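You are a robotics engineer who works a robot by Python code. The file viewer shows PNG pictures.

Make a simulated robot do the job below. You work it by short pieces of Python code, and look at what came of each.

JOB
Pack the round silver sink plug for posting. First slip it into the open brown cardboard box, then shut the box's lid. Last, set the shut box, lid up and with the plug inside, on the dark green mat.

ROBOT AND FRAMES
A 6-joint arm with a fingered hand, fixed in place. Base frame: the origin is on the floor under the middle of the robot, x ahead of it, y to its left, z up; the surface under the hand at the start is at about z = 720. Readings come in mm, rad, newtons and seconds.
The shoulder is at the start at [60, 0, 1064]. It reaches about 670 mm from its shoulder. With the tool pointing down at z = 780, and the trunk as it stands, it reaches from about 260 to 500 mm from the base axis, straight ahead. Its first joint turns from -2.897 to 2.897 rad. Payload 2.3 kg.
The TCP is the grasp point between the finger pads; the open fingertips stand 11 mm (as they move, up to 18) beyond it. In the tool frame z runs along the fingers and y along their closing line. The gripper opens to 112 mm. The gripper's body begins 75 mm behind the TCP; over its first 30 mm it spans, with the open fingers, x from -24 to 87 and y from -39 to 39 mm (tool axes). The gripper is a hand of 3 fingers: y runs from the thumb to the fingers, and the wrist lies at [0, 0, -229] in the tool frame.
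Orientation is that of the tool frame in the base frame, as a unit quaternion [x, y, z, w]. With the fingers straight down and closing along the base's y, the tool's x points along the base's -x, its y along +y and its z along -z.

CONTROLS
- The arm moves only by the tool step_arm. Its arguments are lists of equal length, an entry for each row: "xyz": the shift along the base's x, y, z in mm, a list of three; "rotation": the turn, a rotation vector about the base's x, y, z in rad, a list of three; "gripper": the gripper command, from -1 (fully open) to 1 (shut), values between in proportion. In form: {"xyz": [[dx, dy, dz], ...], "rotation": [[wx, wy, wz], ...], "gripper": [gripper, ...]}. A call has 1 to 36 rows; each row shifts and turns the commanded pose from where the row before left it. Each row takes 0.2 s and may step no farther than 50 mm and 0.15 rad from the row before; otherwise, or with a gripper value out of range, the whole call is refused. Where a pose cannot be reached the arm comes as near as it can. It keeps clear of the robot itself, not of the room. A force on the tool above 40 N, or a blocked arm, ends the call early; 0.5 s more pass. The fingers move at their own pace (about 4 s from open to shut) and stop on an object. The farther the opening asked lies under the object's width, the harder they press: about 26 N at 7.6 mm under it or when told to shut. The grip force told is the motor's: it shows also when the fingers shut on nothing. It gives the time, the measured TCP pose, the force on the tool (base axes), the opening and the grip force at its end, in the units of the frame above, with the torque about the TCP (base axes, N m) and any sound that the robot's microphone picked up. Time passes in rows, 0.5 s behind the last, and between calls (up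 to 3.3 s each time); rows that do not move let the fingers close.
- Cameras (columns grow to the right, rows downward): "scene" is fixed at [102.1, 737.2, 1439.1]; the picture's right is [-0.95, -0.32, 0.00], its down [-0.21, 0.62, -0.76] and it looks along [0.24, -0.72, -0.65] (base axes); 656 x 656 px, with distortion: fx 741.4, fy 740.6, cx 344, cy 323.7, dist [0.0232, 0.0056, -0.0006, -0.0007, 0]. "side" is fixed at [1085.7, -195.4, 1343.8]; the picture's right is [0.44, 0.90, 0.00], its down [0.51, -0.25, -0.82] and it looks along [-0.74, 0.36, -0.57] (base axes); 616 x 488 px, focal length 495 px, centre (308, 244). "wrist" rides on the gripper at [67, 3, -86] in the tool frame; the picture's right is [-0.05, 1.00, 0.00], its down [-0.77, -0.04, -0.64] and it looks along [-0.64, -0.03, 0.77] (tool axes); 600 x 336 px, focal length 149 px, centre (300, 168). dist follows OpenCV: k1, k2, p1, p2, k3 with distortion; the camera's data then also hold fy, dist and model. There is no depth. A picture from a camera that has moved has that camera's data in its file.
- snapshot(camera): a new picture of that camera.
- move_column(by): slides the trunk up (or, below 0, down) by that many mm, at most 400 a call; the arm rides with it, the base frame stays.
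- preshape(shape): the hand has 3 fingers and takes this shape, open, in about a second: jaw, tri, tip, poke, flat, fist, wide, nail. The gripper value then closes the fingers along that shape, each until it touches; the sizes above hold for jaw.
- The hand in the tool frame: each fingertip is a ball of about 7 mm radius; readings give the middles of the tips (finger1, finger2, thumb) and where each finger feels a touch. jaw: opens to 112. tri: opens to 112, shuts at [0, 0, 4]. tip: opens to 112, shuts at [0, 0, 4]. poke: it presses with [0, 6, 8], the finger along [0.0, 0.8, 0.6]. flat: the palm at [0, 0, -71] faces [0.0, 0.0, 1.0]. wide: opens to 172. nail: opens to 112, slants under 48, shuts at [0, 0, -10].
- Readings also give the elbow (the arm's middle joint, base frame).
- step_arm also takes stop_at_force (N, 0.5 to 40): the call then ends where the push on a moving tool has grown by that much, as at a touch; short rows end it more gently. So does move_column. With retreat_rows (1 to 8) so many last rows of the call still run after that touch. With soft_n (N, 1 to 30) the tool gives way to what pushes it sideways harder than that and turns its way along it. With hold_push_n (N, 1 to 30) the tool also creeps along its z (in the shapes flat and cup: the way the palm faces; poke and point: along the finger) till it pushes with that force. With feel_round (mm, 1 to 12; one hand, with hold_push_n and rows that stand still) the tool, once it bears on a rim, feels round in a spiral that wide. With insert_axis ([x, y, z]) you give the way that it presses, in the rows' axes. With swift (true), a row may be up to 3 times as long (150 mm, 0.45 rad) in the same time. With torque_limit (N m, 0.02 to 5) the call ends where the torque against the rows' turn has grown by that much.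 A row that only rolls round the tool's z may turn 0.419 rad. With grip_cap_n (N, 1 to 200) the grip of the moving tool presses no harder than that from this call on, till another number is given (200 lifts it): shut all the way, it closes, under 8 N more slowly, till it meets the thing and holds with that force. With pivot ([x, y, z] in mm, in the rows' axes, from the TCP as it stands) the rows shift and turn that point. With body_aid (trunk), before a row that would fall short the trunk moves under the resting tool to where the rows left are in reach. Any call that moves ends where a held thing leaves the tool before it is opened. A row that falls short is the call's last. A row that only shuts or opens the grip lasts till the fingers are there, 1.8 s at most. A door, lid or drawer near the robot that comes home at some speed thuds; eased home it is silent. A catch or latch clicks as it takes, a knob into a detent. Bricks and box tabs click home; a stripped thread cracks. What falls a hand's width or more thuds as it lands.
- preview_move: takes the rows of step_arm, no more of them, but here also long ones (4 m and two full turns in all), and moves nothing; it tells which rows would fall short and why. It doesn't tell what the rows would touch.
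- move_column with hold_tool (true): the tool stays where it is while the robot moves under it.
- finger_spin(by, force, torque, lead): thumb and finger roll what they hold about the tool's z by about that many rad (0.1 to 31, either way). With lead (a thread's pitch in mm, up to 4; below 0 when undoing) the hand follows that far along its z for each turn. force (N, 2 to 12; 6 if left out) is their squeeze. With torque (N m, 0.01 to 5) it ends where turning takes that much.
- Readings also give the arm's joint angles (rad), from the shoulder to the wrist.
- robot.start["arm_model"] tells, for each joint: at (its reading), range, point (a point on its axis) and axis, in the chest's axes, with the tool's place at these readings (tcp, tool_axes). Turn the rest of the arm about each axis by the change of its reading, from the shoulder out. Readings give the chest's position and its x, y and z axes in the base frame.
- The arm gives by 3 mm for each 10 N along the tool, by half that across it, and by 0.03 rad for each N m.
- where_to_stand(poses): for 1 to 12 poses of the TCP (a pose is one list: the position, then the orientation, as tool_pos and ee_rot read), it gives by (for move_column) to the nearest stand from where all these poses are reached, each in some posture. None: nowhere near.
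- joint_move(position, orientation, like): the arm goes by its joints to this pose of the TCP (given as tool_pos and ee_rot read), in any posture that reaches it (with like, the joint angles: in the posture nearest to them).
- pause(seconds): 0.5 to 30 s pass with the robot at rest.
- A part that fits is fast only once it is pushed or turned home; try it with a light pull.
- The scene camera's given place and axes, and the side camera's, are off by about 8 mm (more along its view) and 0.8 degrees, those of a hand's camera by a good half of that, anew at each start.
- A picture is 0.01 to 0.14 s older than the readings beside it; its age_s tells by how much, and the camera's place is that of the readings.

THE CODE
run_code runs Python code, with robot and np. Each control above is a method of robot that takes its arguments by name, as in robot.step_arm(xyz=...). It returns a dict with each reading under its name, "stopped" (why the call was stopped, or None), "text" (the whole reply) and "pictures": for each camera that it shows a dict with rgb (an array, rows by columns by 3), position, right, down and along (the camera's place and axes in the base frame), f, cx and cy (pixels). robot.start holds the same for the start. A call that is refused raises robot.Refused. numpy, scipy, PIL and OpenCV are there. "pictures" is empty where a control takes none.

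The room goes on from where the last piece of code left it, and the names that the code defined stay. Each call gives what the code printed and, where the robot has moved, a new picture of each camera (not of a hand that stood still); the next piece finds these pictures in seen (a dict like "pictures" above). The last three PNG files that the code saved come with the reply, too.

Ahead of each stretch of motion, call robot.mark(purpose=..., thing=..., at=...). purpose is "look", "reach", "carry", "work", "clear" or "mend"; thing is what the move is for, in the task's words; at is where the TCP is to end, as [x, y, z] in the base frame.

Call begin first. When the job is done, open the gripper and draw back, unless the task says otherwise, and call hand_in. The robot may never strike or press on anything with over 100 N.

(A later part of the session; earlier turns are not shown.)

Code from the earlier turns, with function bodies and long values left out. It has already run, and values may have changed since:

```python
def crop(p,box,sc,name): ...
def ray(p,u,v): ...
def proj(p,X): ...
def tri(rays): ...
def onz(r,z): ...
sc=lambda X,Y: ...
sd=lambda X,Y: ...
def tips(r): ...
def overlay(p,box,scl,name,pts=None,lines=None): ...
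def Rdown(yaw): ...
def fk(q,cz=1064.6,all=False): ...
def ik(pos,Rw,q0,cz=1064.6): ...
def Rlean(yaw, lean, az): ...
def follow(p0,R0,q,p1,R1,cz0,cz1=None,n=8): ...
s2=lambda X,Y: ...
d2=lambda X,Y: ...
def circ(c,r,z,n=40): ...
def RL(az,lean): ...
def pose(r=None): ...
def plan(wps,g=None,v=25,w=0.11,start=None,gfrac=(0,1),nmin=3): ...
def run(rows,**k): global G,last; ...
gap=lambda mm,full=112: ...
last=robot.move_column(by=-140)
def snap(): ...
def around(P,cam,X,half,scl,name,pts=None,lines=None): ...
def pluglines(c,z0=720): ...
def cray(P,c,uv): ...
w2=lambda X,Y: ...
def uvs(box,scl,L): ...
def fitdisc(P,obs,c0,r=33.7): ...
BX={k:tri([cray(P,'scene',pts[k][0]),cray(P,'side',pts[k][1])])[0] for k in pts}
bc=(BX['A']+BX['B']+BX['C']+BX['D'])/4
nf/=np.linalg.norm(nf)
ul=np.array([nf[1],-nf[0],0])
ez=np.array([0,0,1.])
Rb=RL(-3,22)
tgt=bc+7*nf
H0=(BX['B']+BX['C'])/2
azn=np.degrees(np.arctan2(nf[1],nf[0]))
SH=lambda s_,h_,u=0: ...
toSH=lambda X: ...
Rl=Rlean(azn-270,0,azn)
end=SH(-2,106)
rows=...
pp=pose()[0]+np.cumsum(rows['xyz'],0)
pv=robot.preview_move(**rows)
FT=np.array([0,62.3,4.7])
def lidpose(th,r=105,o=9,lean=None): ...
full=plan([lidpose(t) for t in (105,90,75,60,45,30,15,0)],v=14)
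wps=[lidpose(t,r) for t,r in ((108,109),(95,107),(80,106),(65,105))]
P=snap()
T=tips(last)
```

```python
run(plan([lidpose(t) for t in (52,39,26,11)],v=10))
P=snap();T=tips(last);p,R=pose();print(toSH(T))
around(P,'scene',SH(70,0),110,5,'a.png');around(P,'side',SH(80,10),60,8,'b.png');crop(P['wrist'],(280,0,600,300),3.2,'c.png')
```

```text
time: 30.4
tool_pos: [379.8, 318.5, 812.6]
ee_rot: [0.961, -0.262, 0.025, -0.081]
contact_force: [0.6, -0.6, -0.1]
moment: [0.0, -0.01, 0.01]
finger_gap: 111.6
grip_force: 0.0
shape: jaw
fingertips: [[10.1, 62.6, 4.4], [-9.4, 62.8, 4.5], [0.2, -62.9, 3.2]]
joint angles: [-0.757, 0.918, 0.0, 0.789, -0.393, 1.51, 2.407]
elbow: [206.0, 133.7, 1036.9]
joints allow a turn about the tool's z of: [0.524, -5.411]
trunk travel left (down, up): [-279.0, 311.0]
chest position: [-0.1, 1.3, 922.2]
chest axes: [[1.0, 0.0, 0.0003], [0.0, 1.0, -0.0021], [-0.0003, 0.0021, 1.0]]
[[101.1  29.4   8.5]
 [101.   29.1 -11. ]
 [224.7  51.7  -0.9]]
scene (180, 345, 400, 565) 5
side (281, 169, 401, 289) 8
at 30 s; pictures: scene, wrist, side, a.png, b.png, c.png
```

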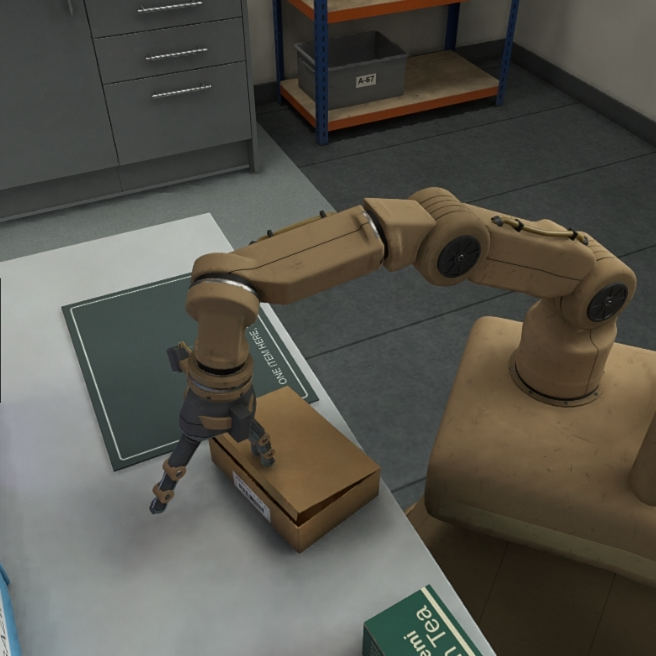

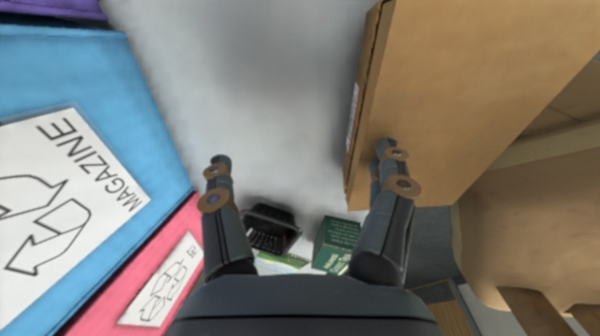

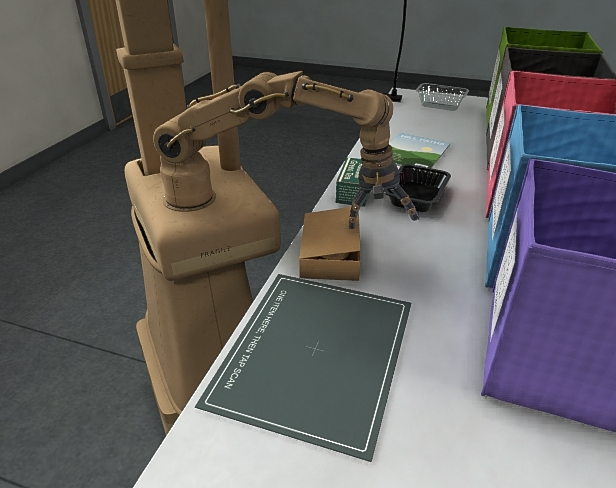

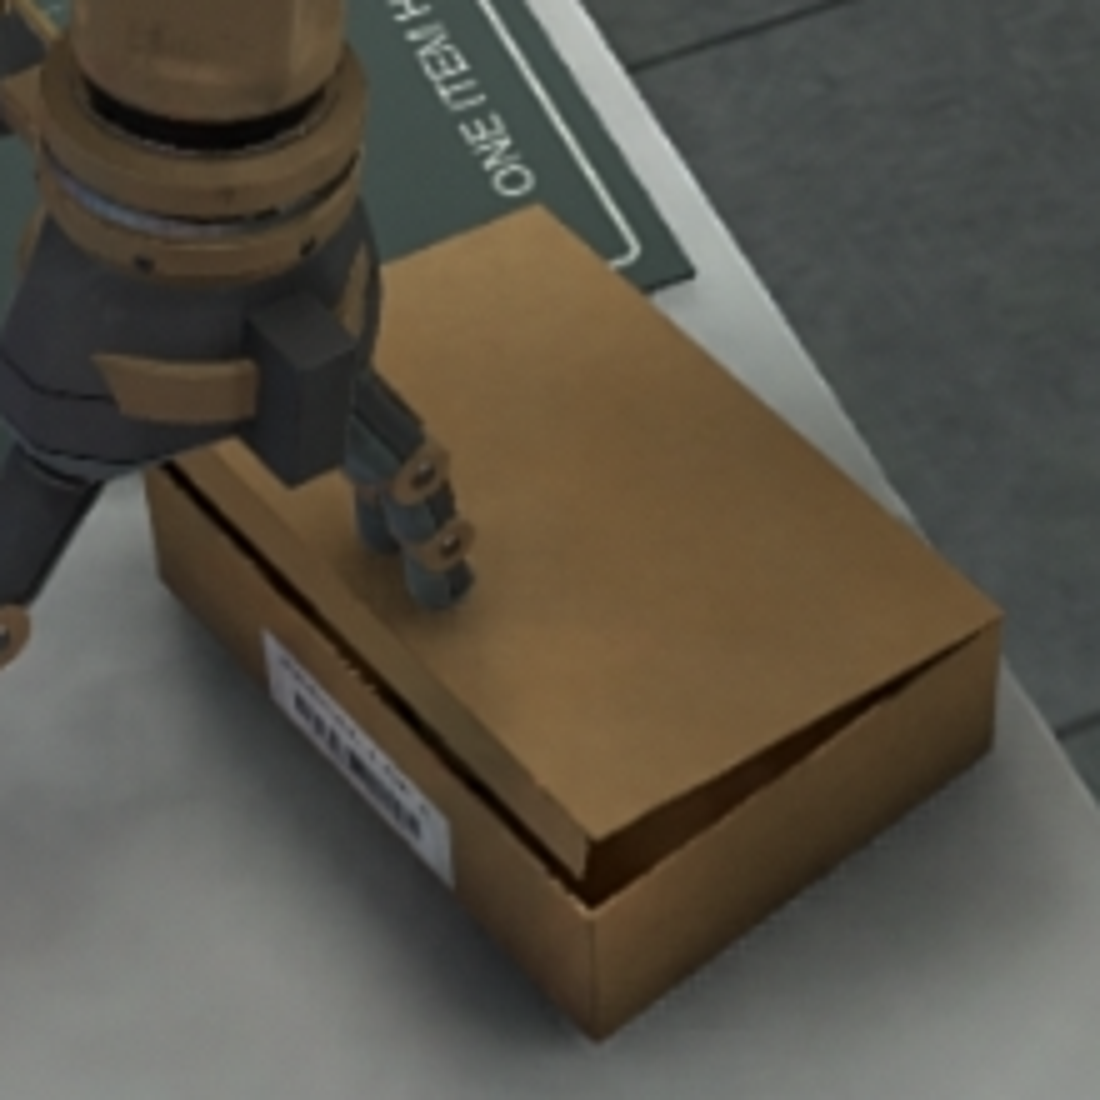

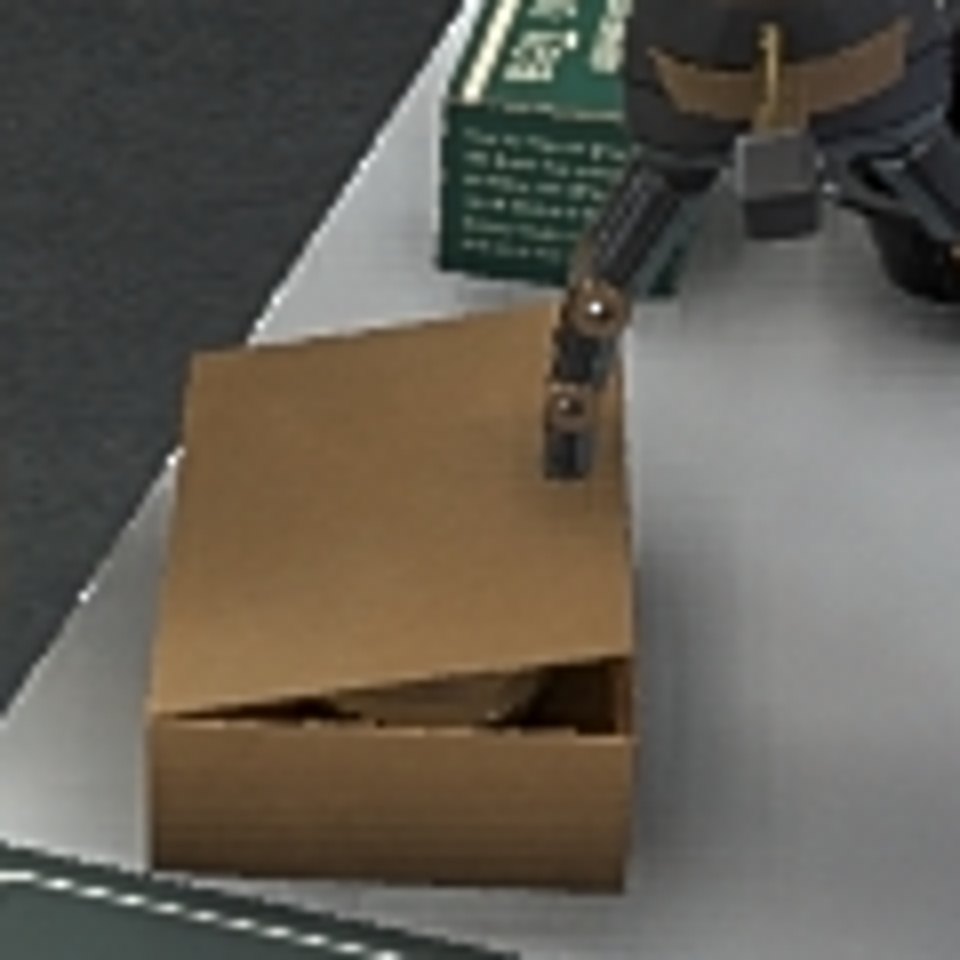

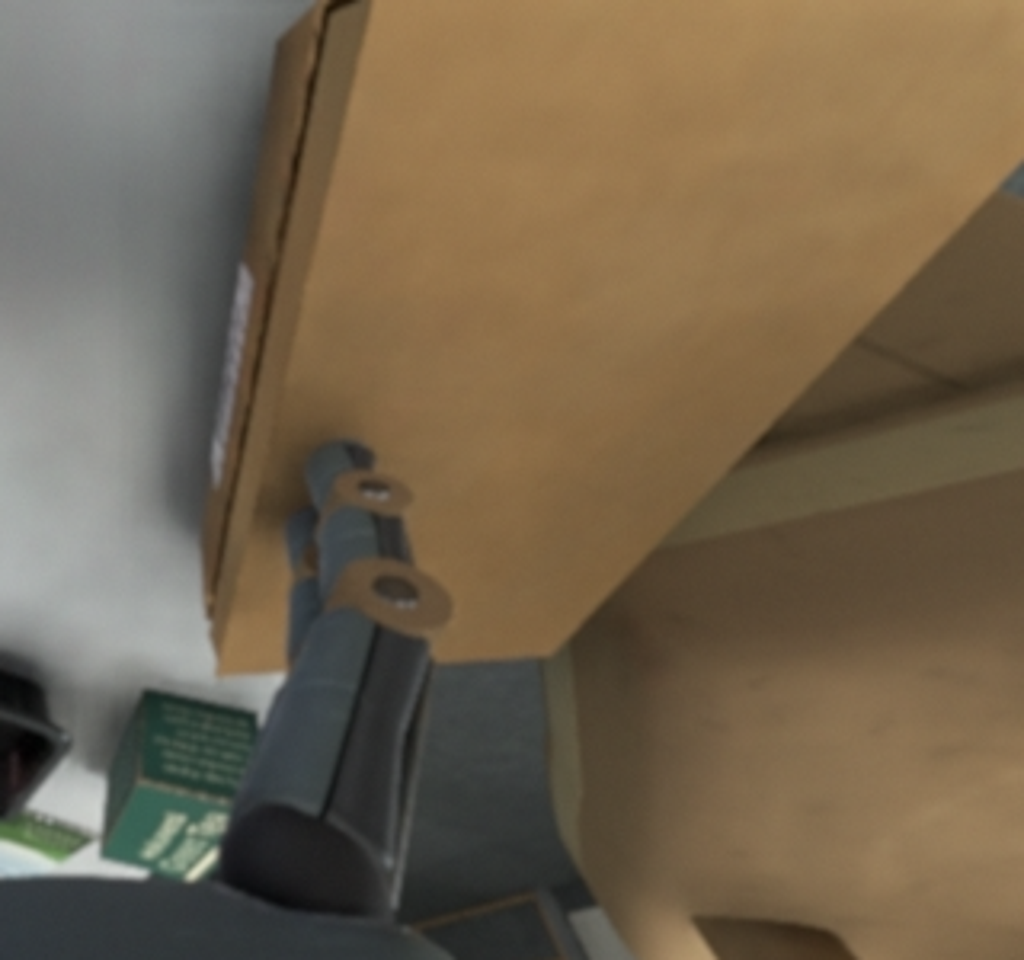

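```python
run(plan([lidpose(4,104),lidpose(-2.5,103)],v=3),stop_at_force=9)
P=snap();T=tips(last);p,R=pose();print(toSH(T))
around(P,'scene',SH(70,0),110,5,'a.png');around(P,'side',SH(80,10),60,8,'b.png');crop(P['wrist'],(280,0,600,300),3.2,'c.png')
```

```text
time: 33.1
tool_pos: [382.4, 318.7, 790.6]
ee_rot: [0.963, -0.256, 0.022, -0.083]
contact_force: [1.6, 0.9, 6.8]
moment: [-0.34, 0.18, 0.07]
finger_gap: 111.4
grip_force: 0.0
shape: jaw
fingertips: [[10.1, 62.6, 4.4], [-9.6, 63.4, 4.0], [0.2, -62.9, 3.2]]
touch: [[8.9, 67.2, 8.9], [-10.2, 68.3, 8.4], -]
joint angles: [-0.749, 0.939, 0.0, 0.859, -0.34, 1.396, 2.424]
elbow: [207.0, 138.0, 1034.3]
joints allow a turn about the tool's z of: [0.524, -5.411]
trunk travel left (down, up): [-279.0, 311.0]
chest position: [-0.3, 1.0, 922.3]
chest axes: [[1.0, 0.0, 0.0006], [0.0, 1.0, -0.0018], [-0.0006, 0.0018, 1.0]]
heard: click
[[102.8   7.2  11.4]
 [101.8   7.4  -8.3]
 [226.1  29.8   0.5]]
scene (180, 345, 400, 565) 5
side (281, 169, 401, 289) 8
at 33 s; pictures: scene, wrist, side, a.png, b.png, c.png
```

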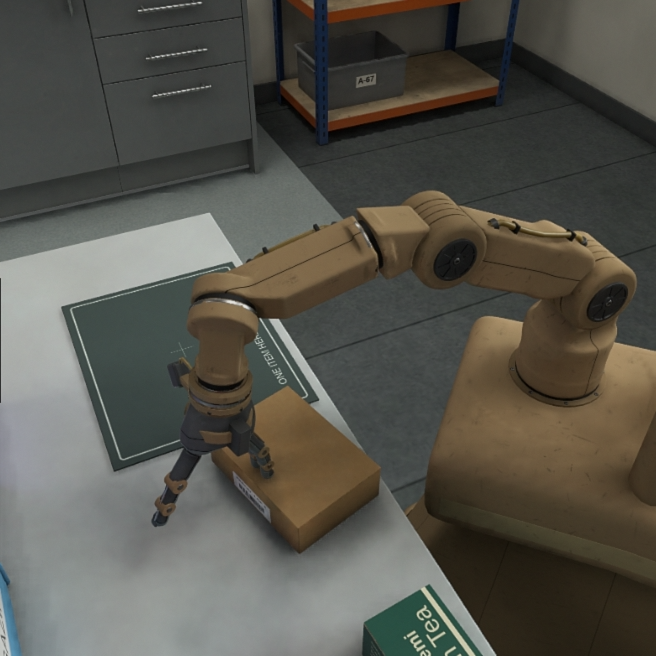

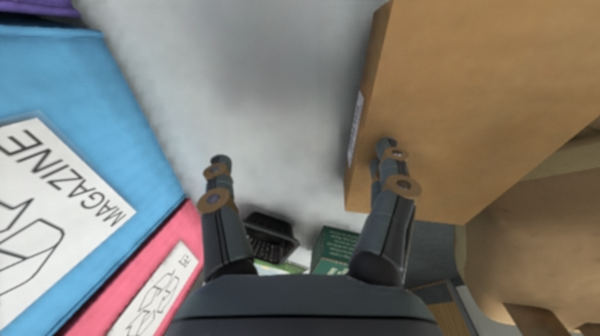

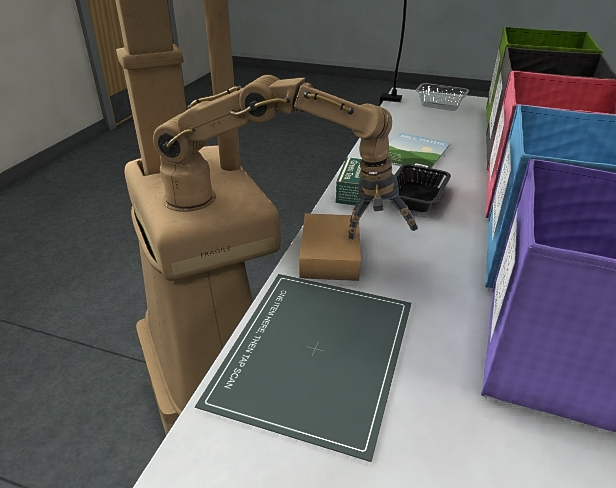

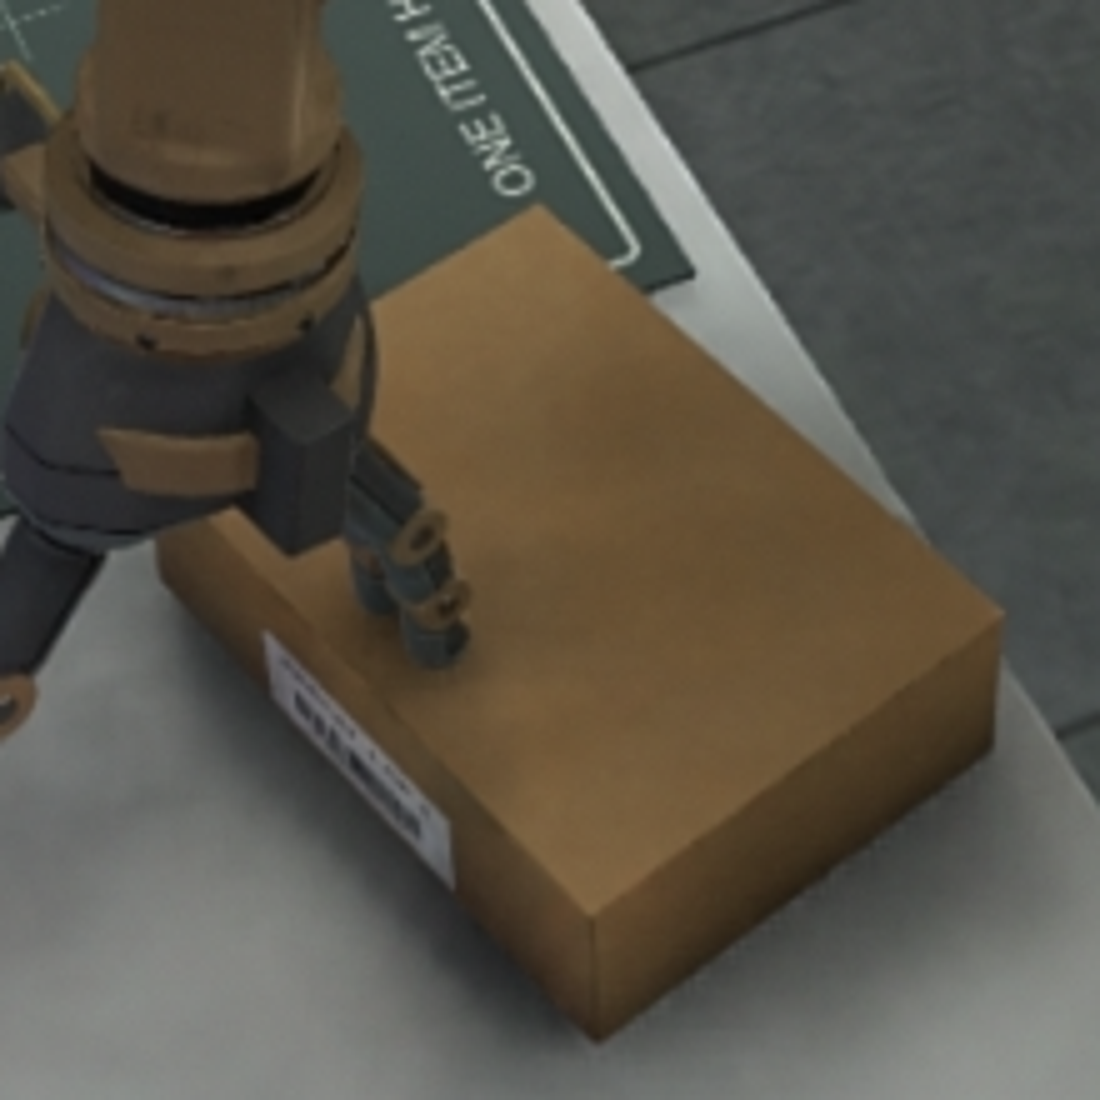

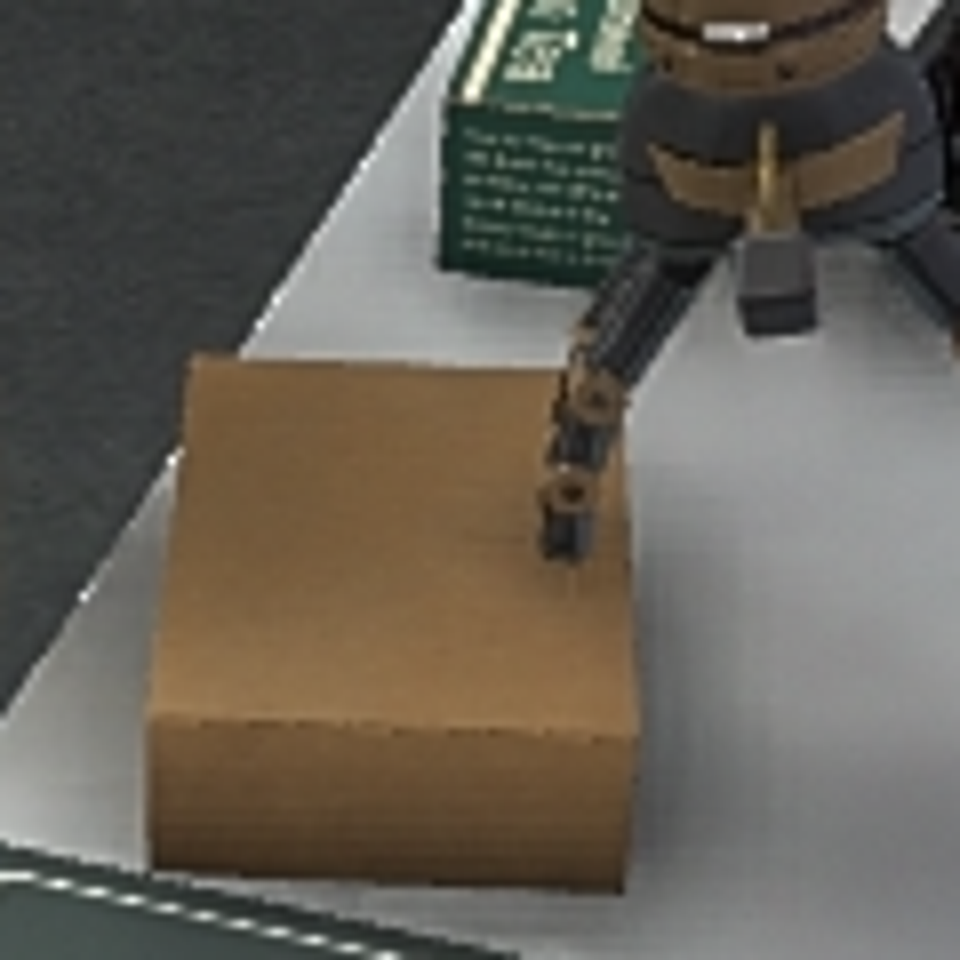

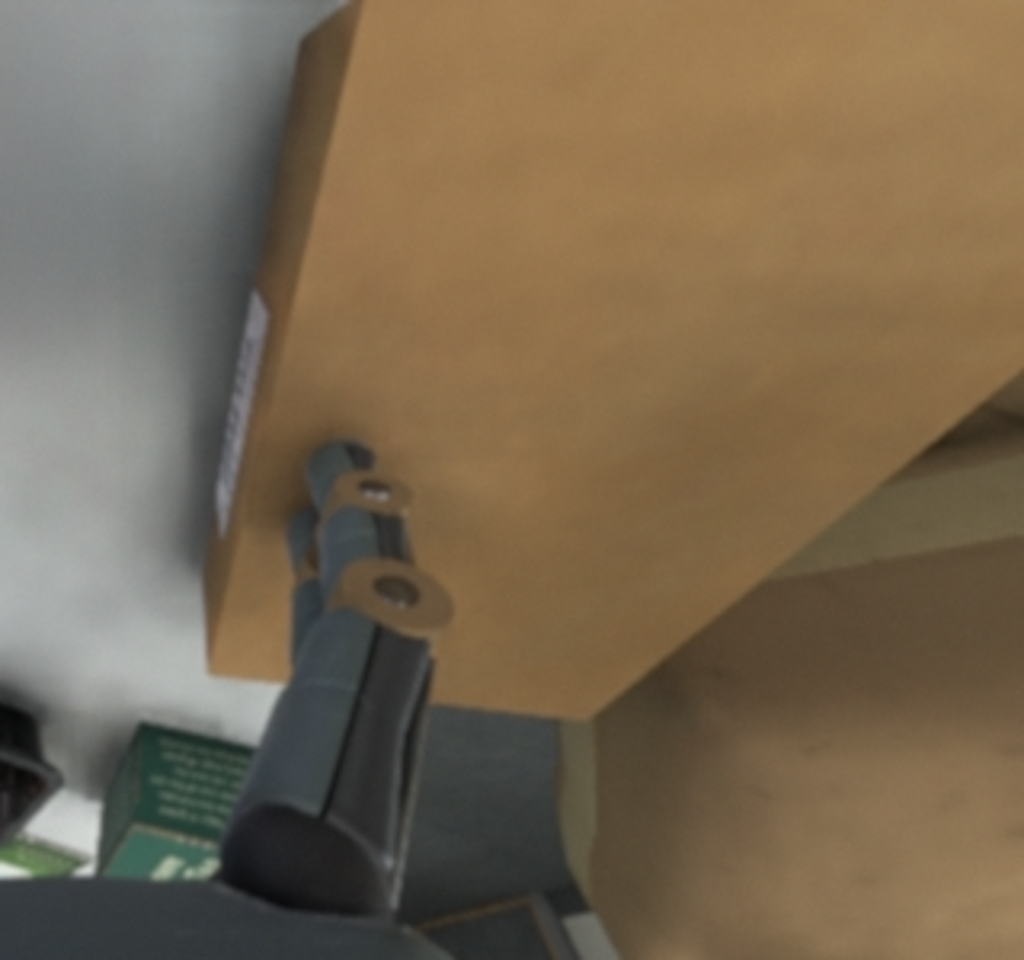

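```python
azu=azn-90
Rc=RL(azu,15)
over=SH(59,32,-5);grab=SH(59,-14,0)
test=plan([(SH(150,42),Rlean(azn-270,8,azn-20)),(over,Rc),(grab,Rc),(SH(59,20,10),Rc),([540,72,785],RL(-15,15)),([540,72,755],RL(-15,15))],v=25)
print(robot.preview_move(**test)['text'])
robot.mark(purpose='reach',thing='shut brown cardboard box',at=grab.tolist())
rows=plan([(SH(155,40),Rlean(azn-270,9,azn-10)),(SH(105,46,-3),Rlean(azn-270,9,azn-60)),(over,Rc)],v=13,w=0.06)
pv=robot.preview_move(**rows);print(len(rows['xyz']),pv['text'])
if 'every row' in pv['text']:
    run(rows)
    last=robot.preshape(shape='wide');print(last['text']);G=-1.0
    P=snap();T=tips(last);p,R=pose();print(toSH(T))
    around(P,'scene',SH(60,20),120,4.5,'a.png');around(P,'side',SH(60,30),70,7,'b.png')
```

```text
every row is in reach
fingertips at the last pose, as now bent (base frame): [[535.0, 8.0, 751.0], [517.0, 13.0, 746.0], [559.0, 132.0, 750.0]]
12 every row is in reach
fingertips at the last pose, as now bent (base frame): [[303.0, 171.0, 797.0], [287.0, 181.0, 792.0], [359.0, 285.0, 795.0]]
time: 35.9
tool_pos: [326.0, 230.3, 798.8]
ee_rot: [0.956, -0.262, 0.127, 0.029]
contact_force: [-0.4, 0.3, -0.2]
moment: [0.01, 0.0, 0.02]
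finger_gap: 111.4
grip_force: 0.1
shape: jaw
fingertips: [[10.1, 62.6, 4.4], [-9.6, 63.4, 4.0], [0.2, -62.9, 3.2]]
joint angles: [-0.874, 0.518, 0.0, 1.614, -0.621, 1.147, 2.836]
elbow: [147.2, 108.2, 1105.9]
joints allow a turn about the tool's z of: [0.175, -5.76]
trunk travel left (down, up): [-279.0, 311.0]
chest position: [-0.4, 1.1, 922.2]
chest axes: [[1.0, 0.0, 0.0006], [0.0, 1.0, -0.002], [-0.0006, 0.002, 1.0]]
time: 36.8
tool_pos: [326.1, 230.5, 798.7]
ee_rot: [0.956, -0.262, 0.126, 0.03]
contact_force: [0.2, 0.2, -0.2]
moment: [-0.03, 0.01, 0.0]
finger_gap: 171.4
grip_force: 0.1
shape: wide
fingertips: [[10.3, 92.8, -16.8], [-10.9, 93.1, -17.1], [-0.9, -93.4, -18.7]]
joint angles: [-0.874, 0.52, 0.0, 1.611, -0.62, 1.15, 2.834]
elbow: [151.0, 106.9, 1106.5]
trunk travel left (down, up): [-279.0, 311.0]
chest position: [-0.4, 1.1, 922.2]
chest axes: [[1.0, 0.0, 0.0006], [0.0, 1.0, -0.002], [-0.0006, 0.002, 1.0]]
[[-33.9  48.4   1.6]
 [-34.1  43.3 -19. ]
 [152.3  49.   -8.6]]
scene (176, 319, 416, 559) 4.5
side (261, 151, 401, 291) 7
at 37 s; pictures: scene, wrist, side, a.png, b.png
```

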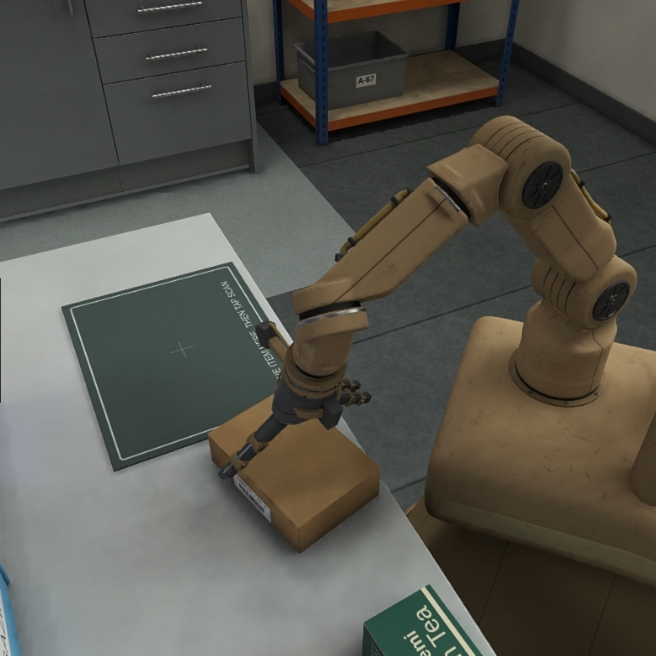

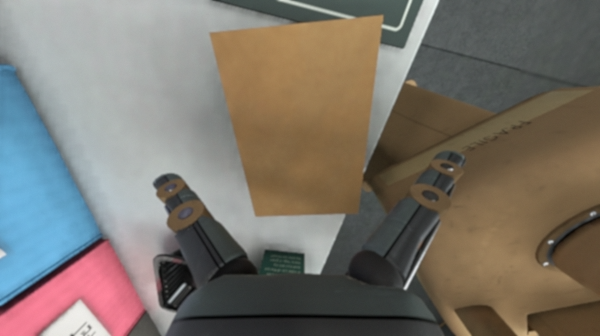

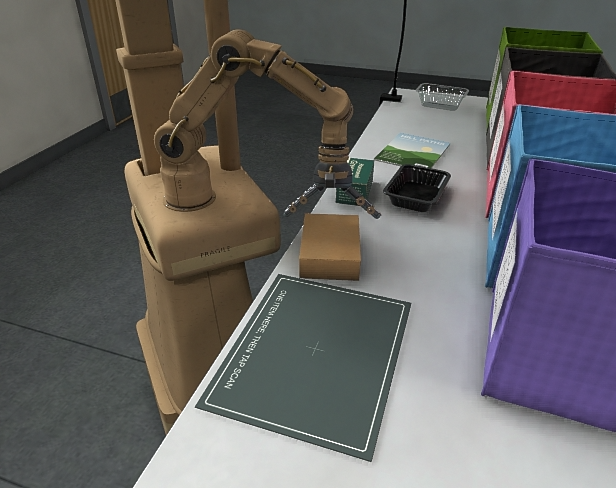

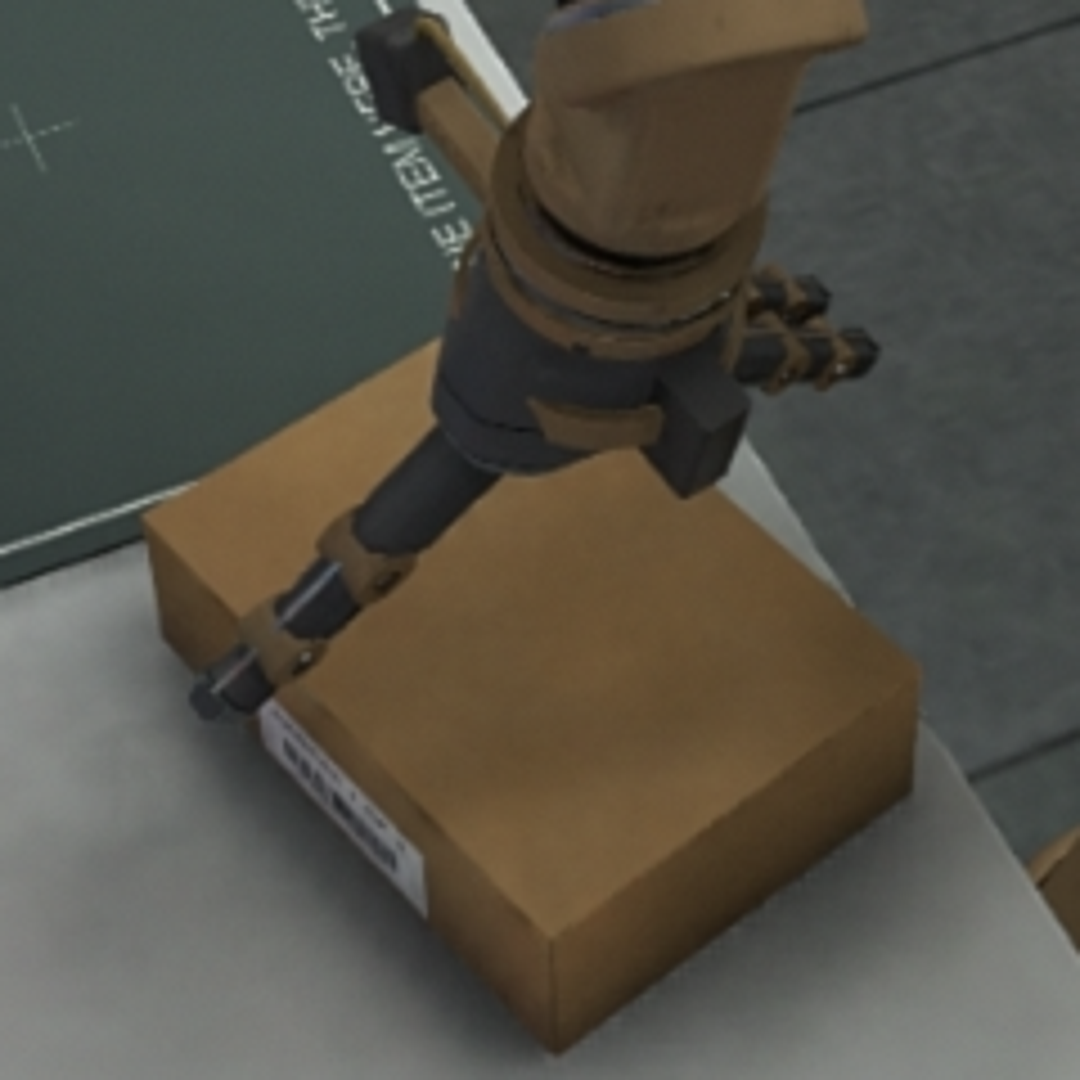

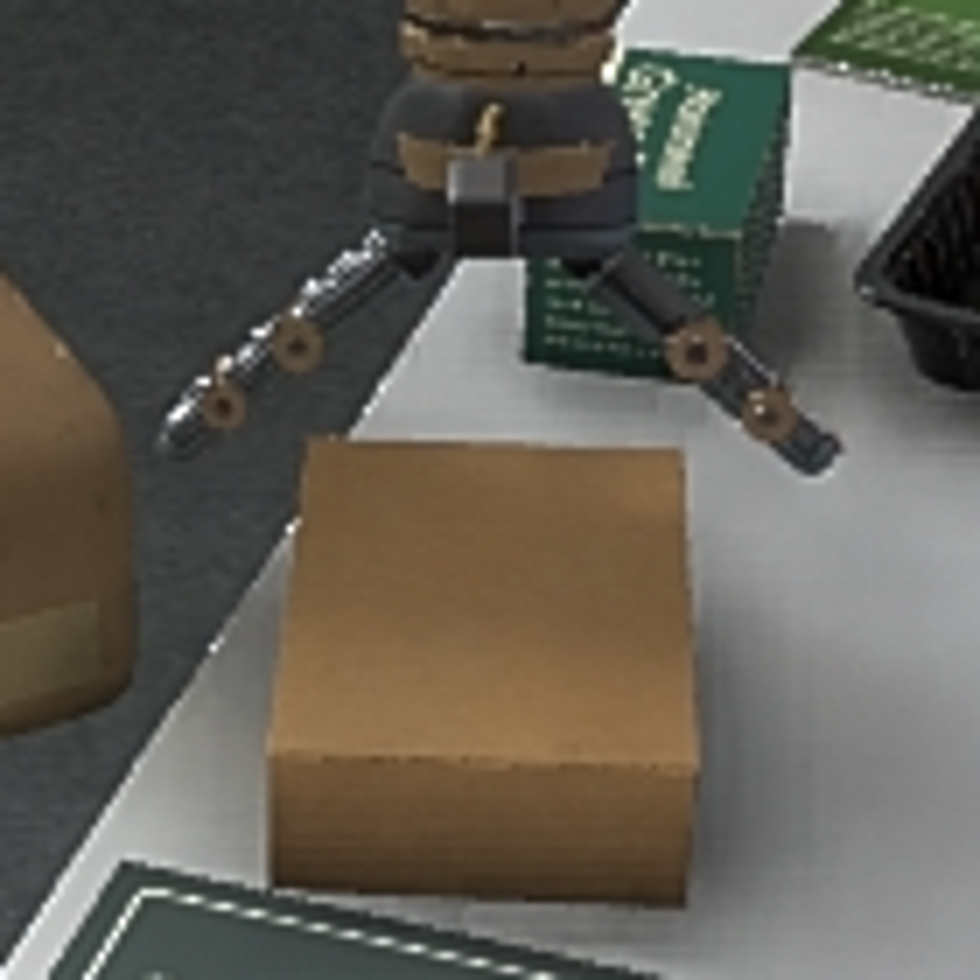

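```python
grab=SH(59.3,-13,0)
run(plan([(grab,Rc)],g=gap(134,172),v=9),stop_at_force=6)
P=snap();T=tips(last);p,R=pose();print(toSH(T))
around(P,'scene',SH(60,0),120,4.5,'a.png');around(P,'side',SH(60,10),55,9,'b.png');crop(P['wrist'],(150,60,450,300),3.5,'c.png')
```

```text
time: 39.2
tool_pos: [329.3, 227.9, 755.5]
ee_rot: [0.958, -0.256, 0.125, 0.033]
contact_force: [0.3, -0.7, -0.1]
moment: [0.01, -0.03, -0.03]
finger_gap: 134.4
grip_force: 0.1
shape: wide
fingertips: [[10.5, 74.7, -2.1], [-10.2, 76.3, -4.1], [0.1, -75.2, -3.2]]
joint angles: [-0.864, 0.618, 0.0, 1.667, -0.604, 0.977, 2.929]
elbow: [162.4, 120.5, 1092.2]
joints allow a turn about the tool's z of: [0.0, -5.934]
trunk travel left (down, up): [-279.0, 311.0]
chest position: [-0.3, 1.1, 922.2]
chest axes: [[1.0, 0.0, 0.0006], [0.0, 1.0, -0.002], [-0.0006, 0.002, 1.0]]
[[-16.2  -8.2  10.6]
 [-17.9 -11.6  -9.9]
 [133.6  -9.7  -0.5]]
scene (177, 330, 417, 570) 4.5
side (276, 174, 386, 284) 9
at 39 s; pictures: scene, wrist, side, a.png, b.png, c.png
```

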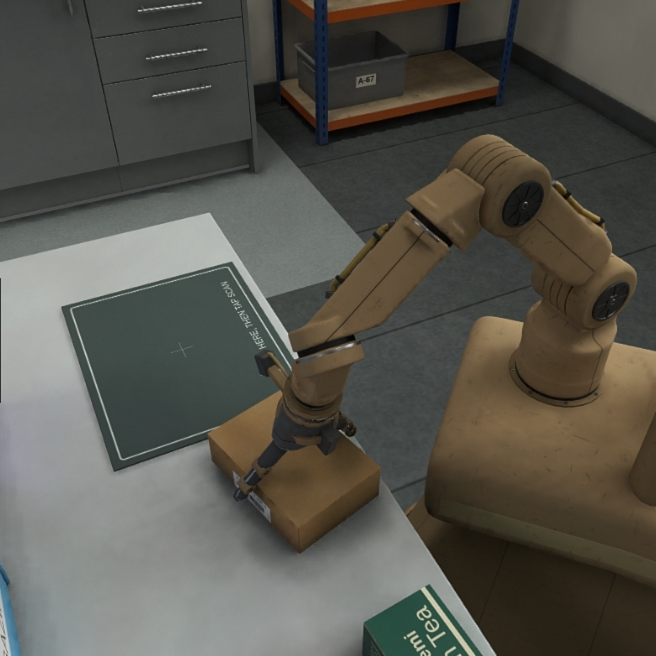

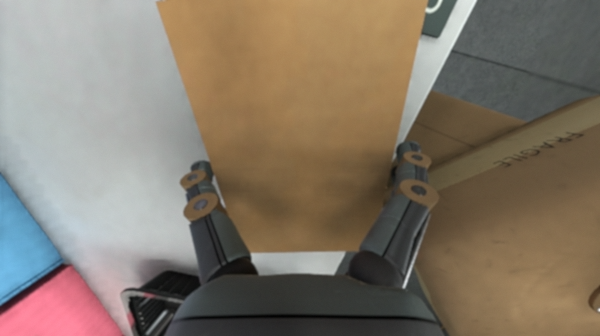

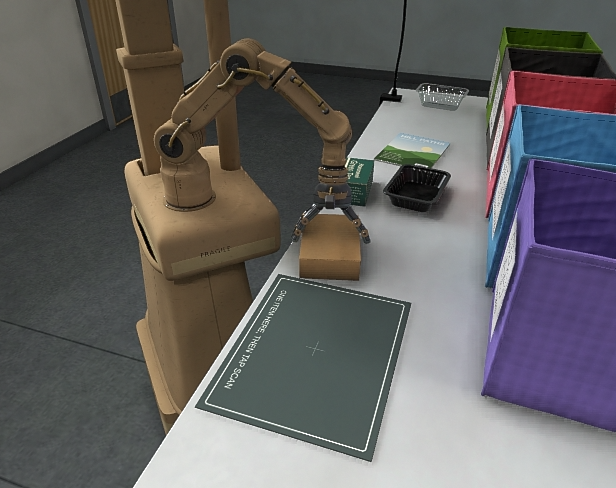

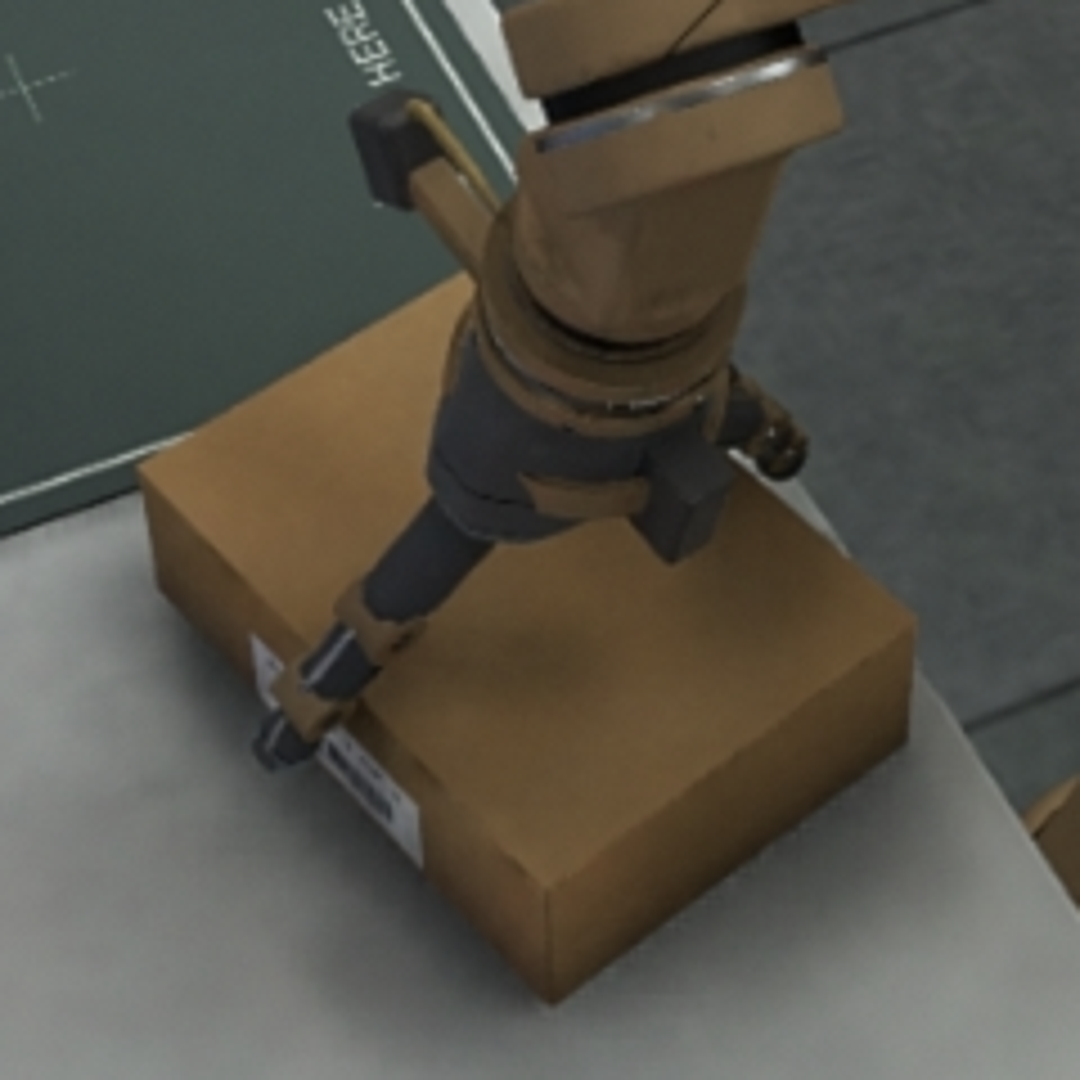

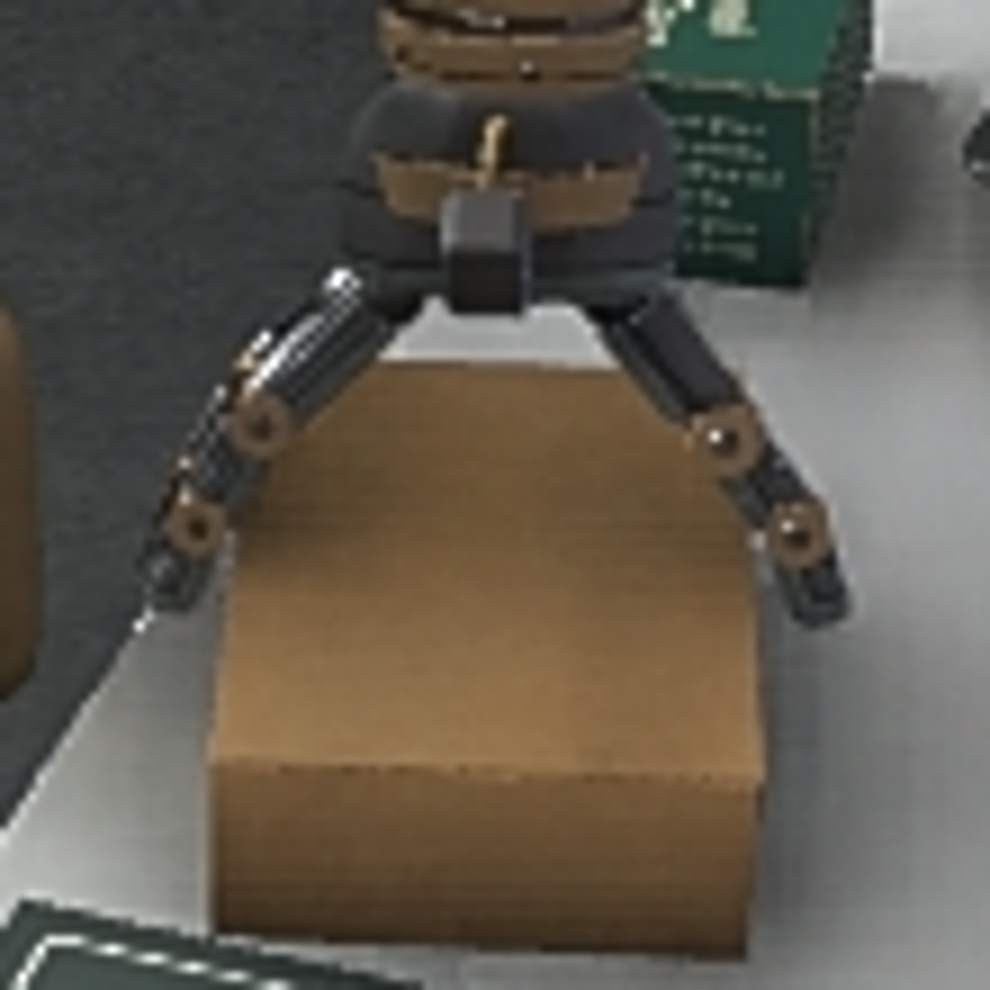

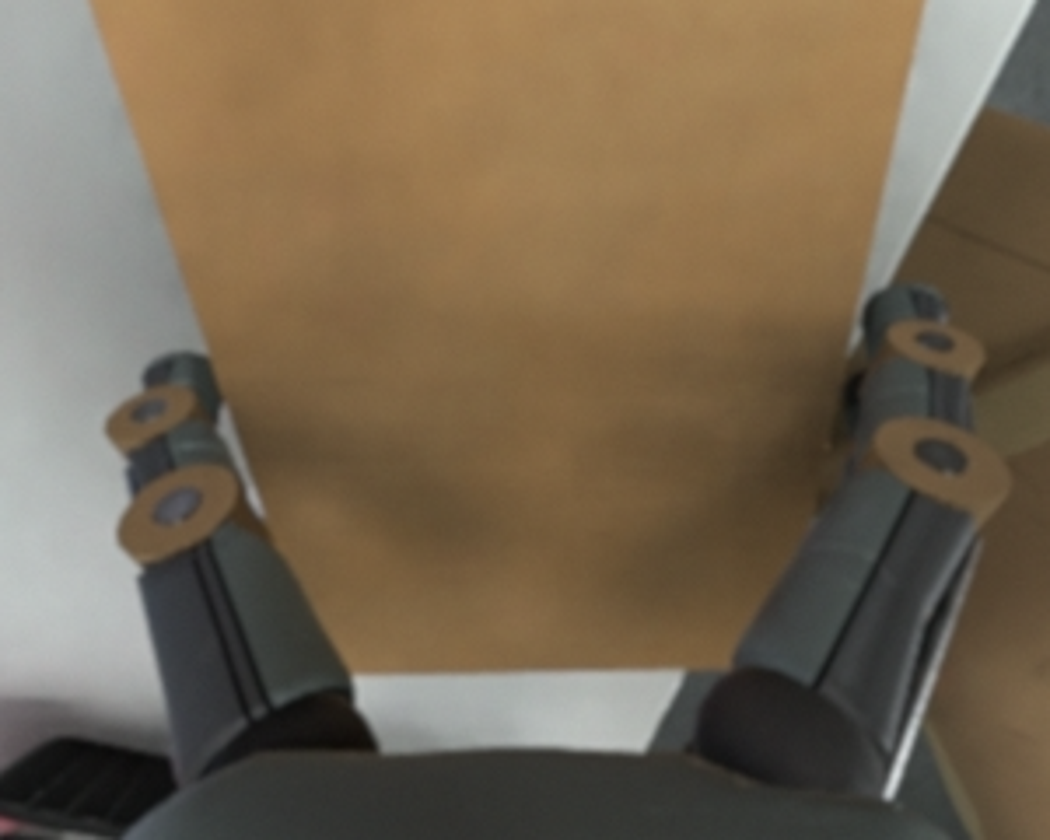

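```python
run(dict(xyz=[[0,0,0]]*3,rotation=[[0,0,0]]*3,gripper=[1,1,1]),grip_cap_n=14)
P=snap();T=tips(last);p,R=pose();print(toSH(T))
around(P,'scene',SH(60,0),120,4.5,'a.png');around(P,'side',SH(60,10),55,9,'b.png');crop(P['wrist'],(150,60,450,300),3.5,'c.png')
```

```text
time: 40.7
tool_pos: [328.2, 228.8, 756.9]
ee_rot: [0.958, -0.256, 0.124, 0.032]
contact_force: [0.4, -0.7, 2.9]
mean force: [-0.35, -0.3, 1.96]
moment: [0.06, 0.0, 0.03]
finger_gap: 126.2
grip_force: 6.2
shape: wide
fingertips: [[9.8, 67.0, 0.6], [-10.4, 69.3, 0.1], [0.3, -68.7, 0.3]]
touch: [[8.4, 60.2, -11.1], [-9.8, 60.3, -15.2], [-0.6, -59.7, -13.7]]
joint angles: [-0.866, 0.614, 0.0, 1.667, -0.602, 0.977, 2.925]
elbow: [161.0, 117.8, 1092.9]
joints allow a turn about the tool's z of: [0.0, -5.934]
trunk travel left (down, up): [-279.0, 311.0]
chest position: [0.4, 1.8, 924.1]
chest axes: [[1.0, 0.0, 0.0009], [0.0, 1.0, -0.0016], [-0.0009, 0.0016, 1.0]]
[[ -8.3  -9.7   9.2]
 [-10.7 -14.4 -10.4]
 [127.4 -11.5  -0.8]]
scene (177, 330, 417, 570) 4.5
side (276, 174, 386, 284) 9
at 41 s; pictures: scene, wrist, side, a.png, b.png, c.png
```

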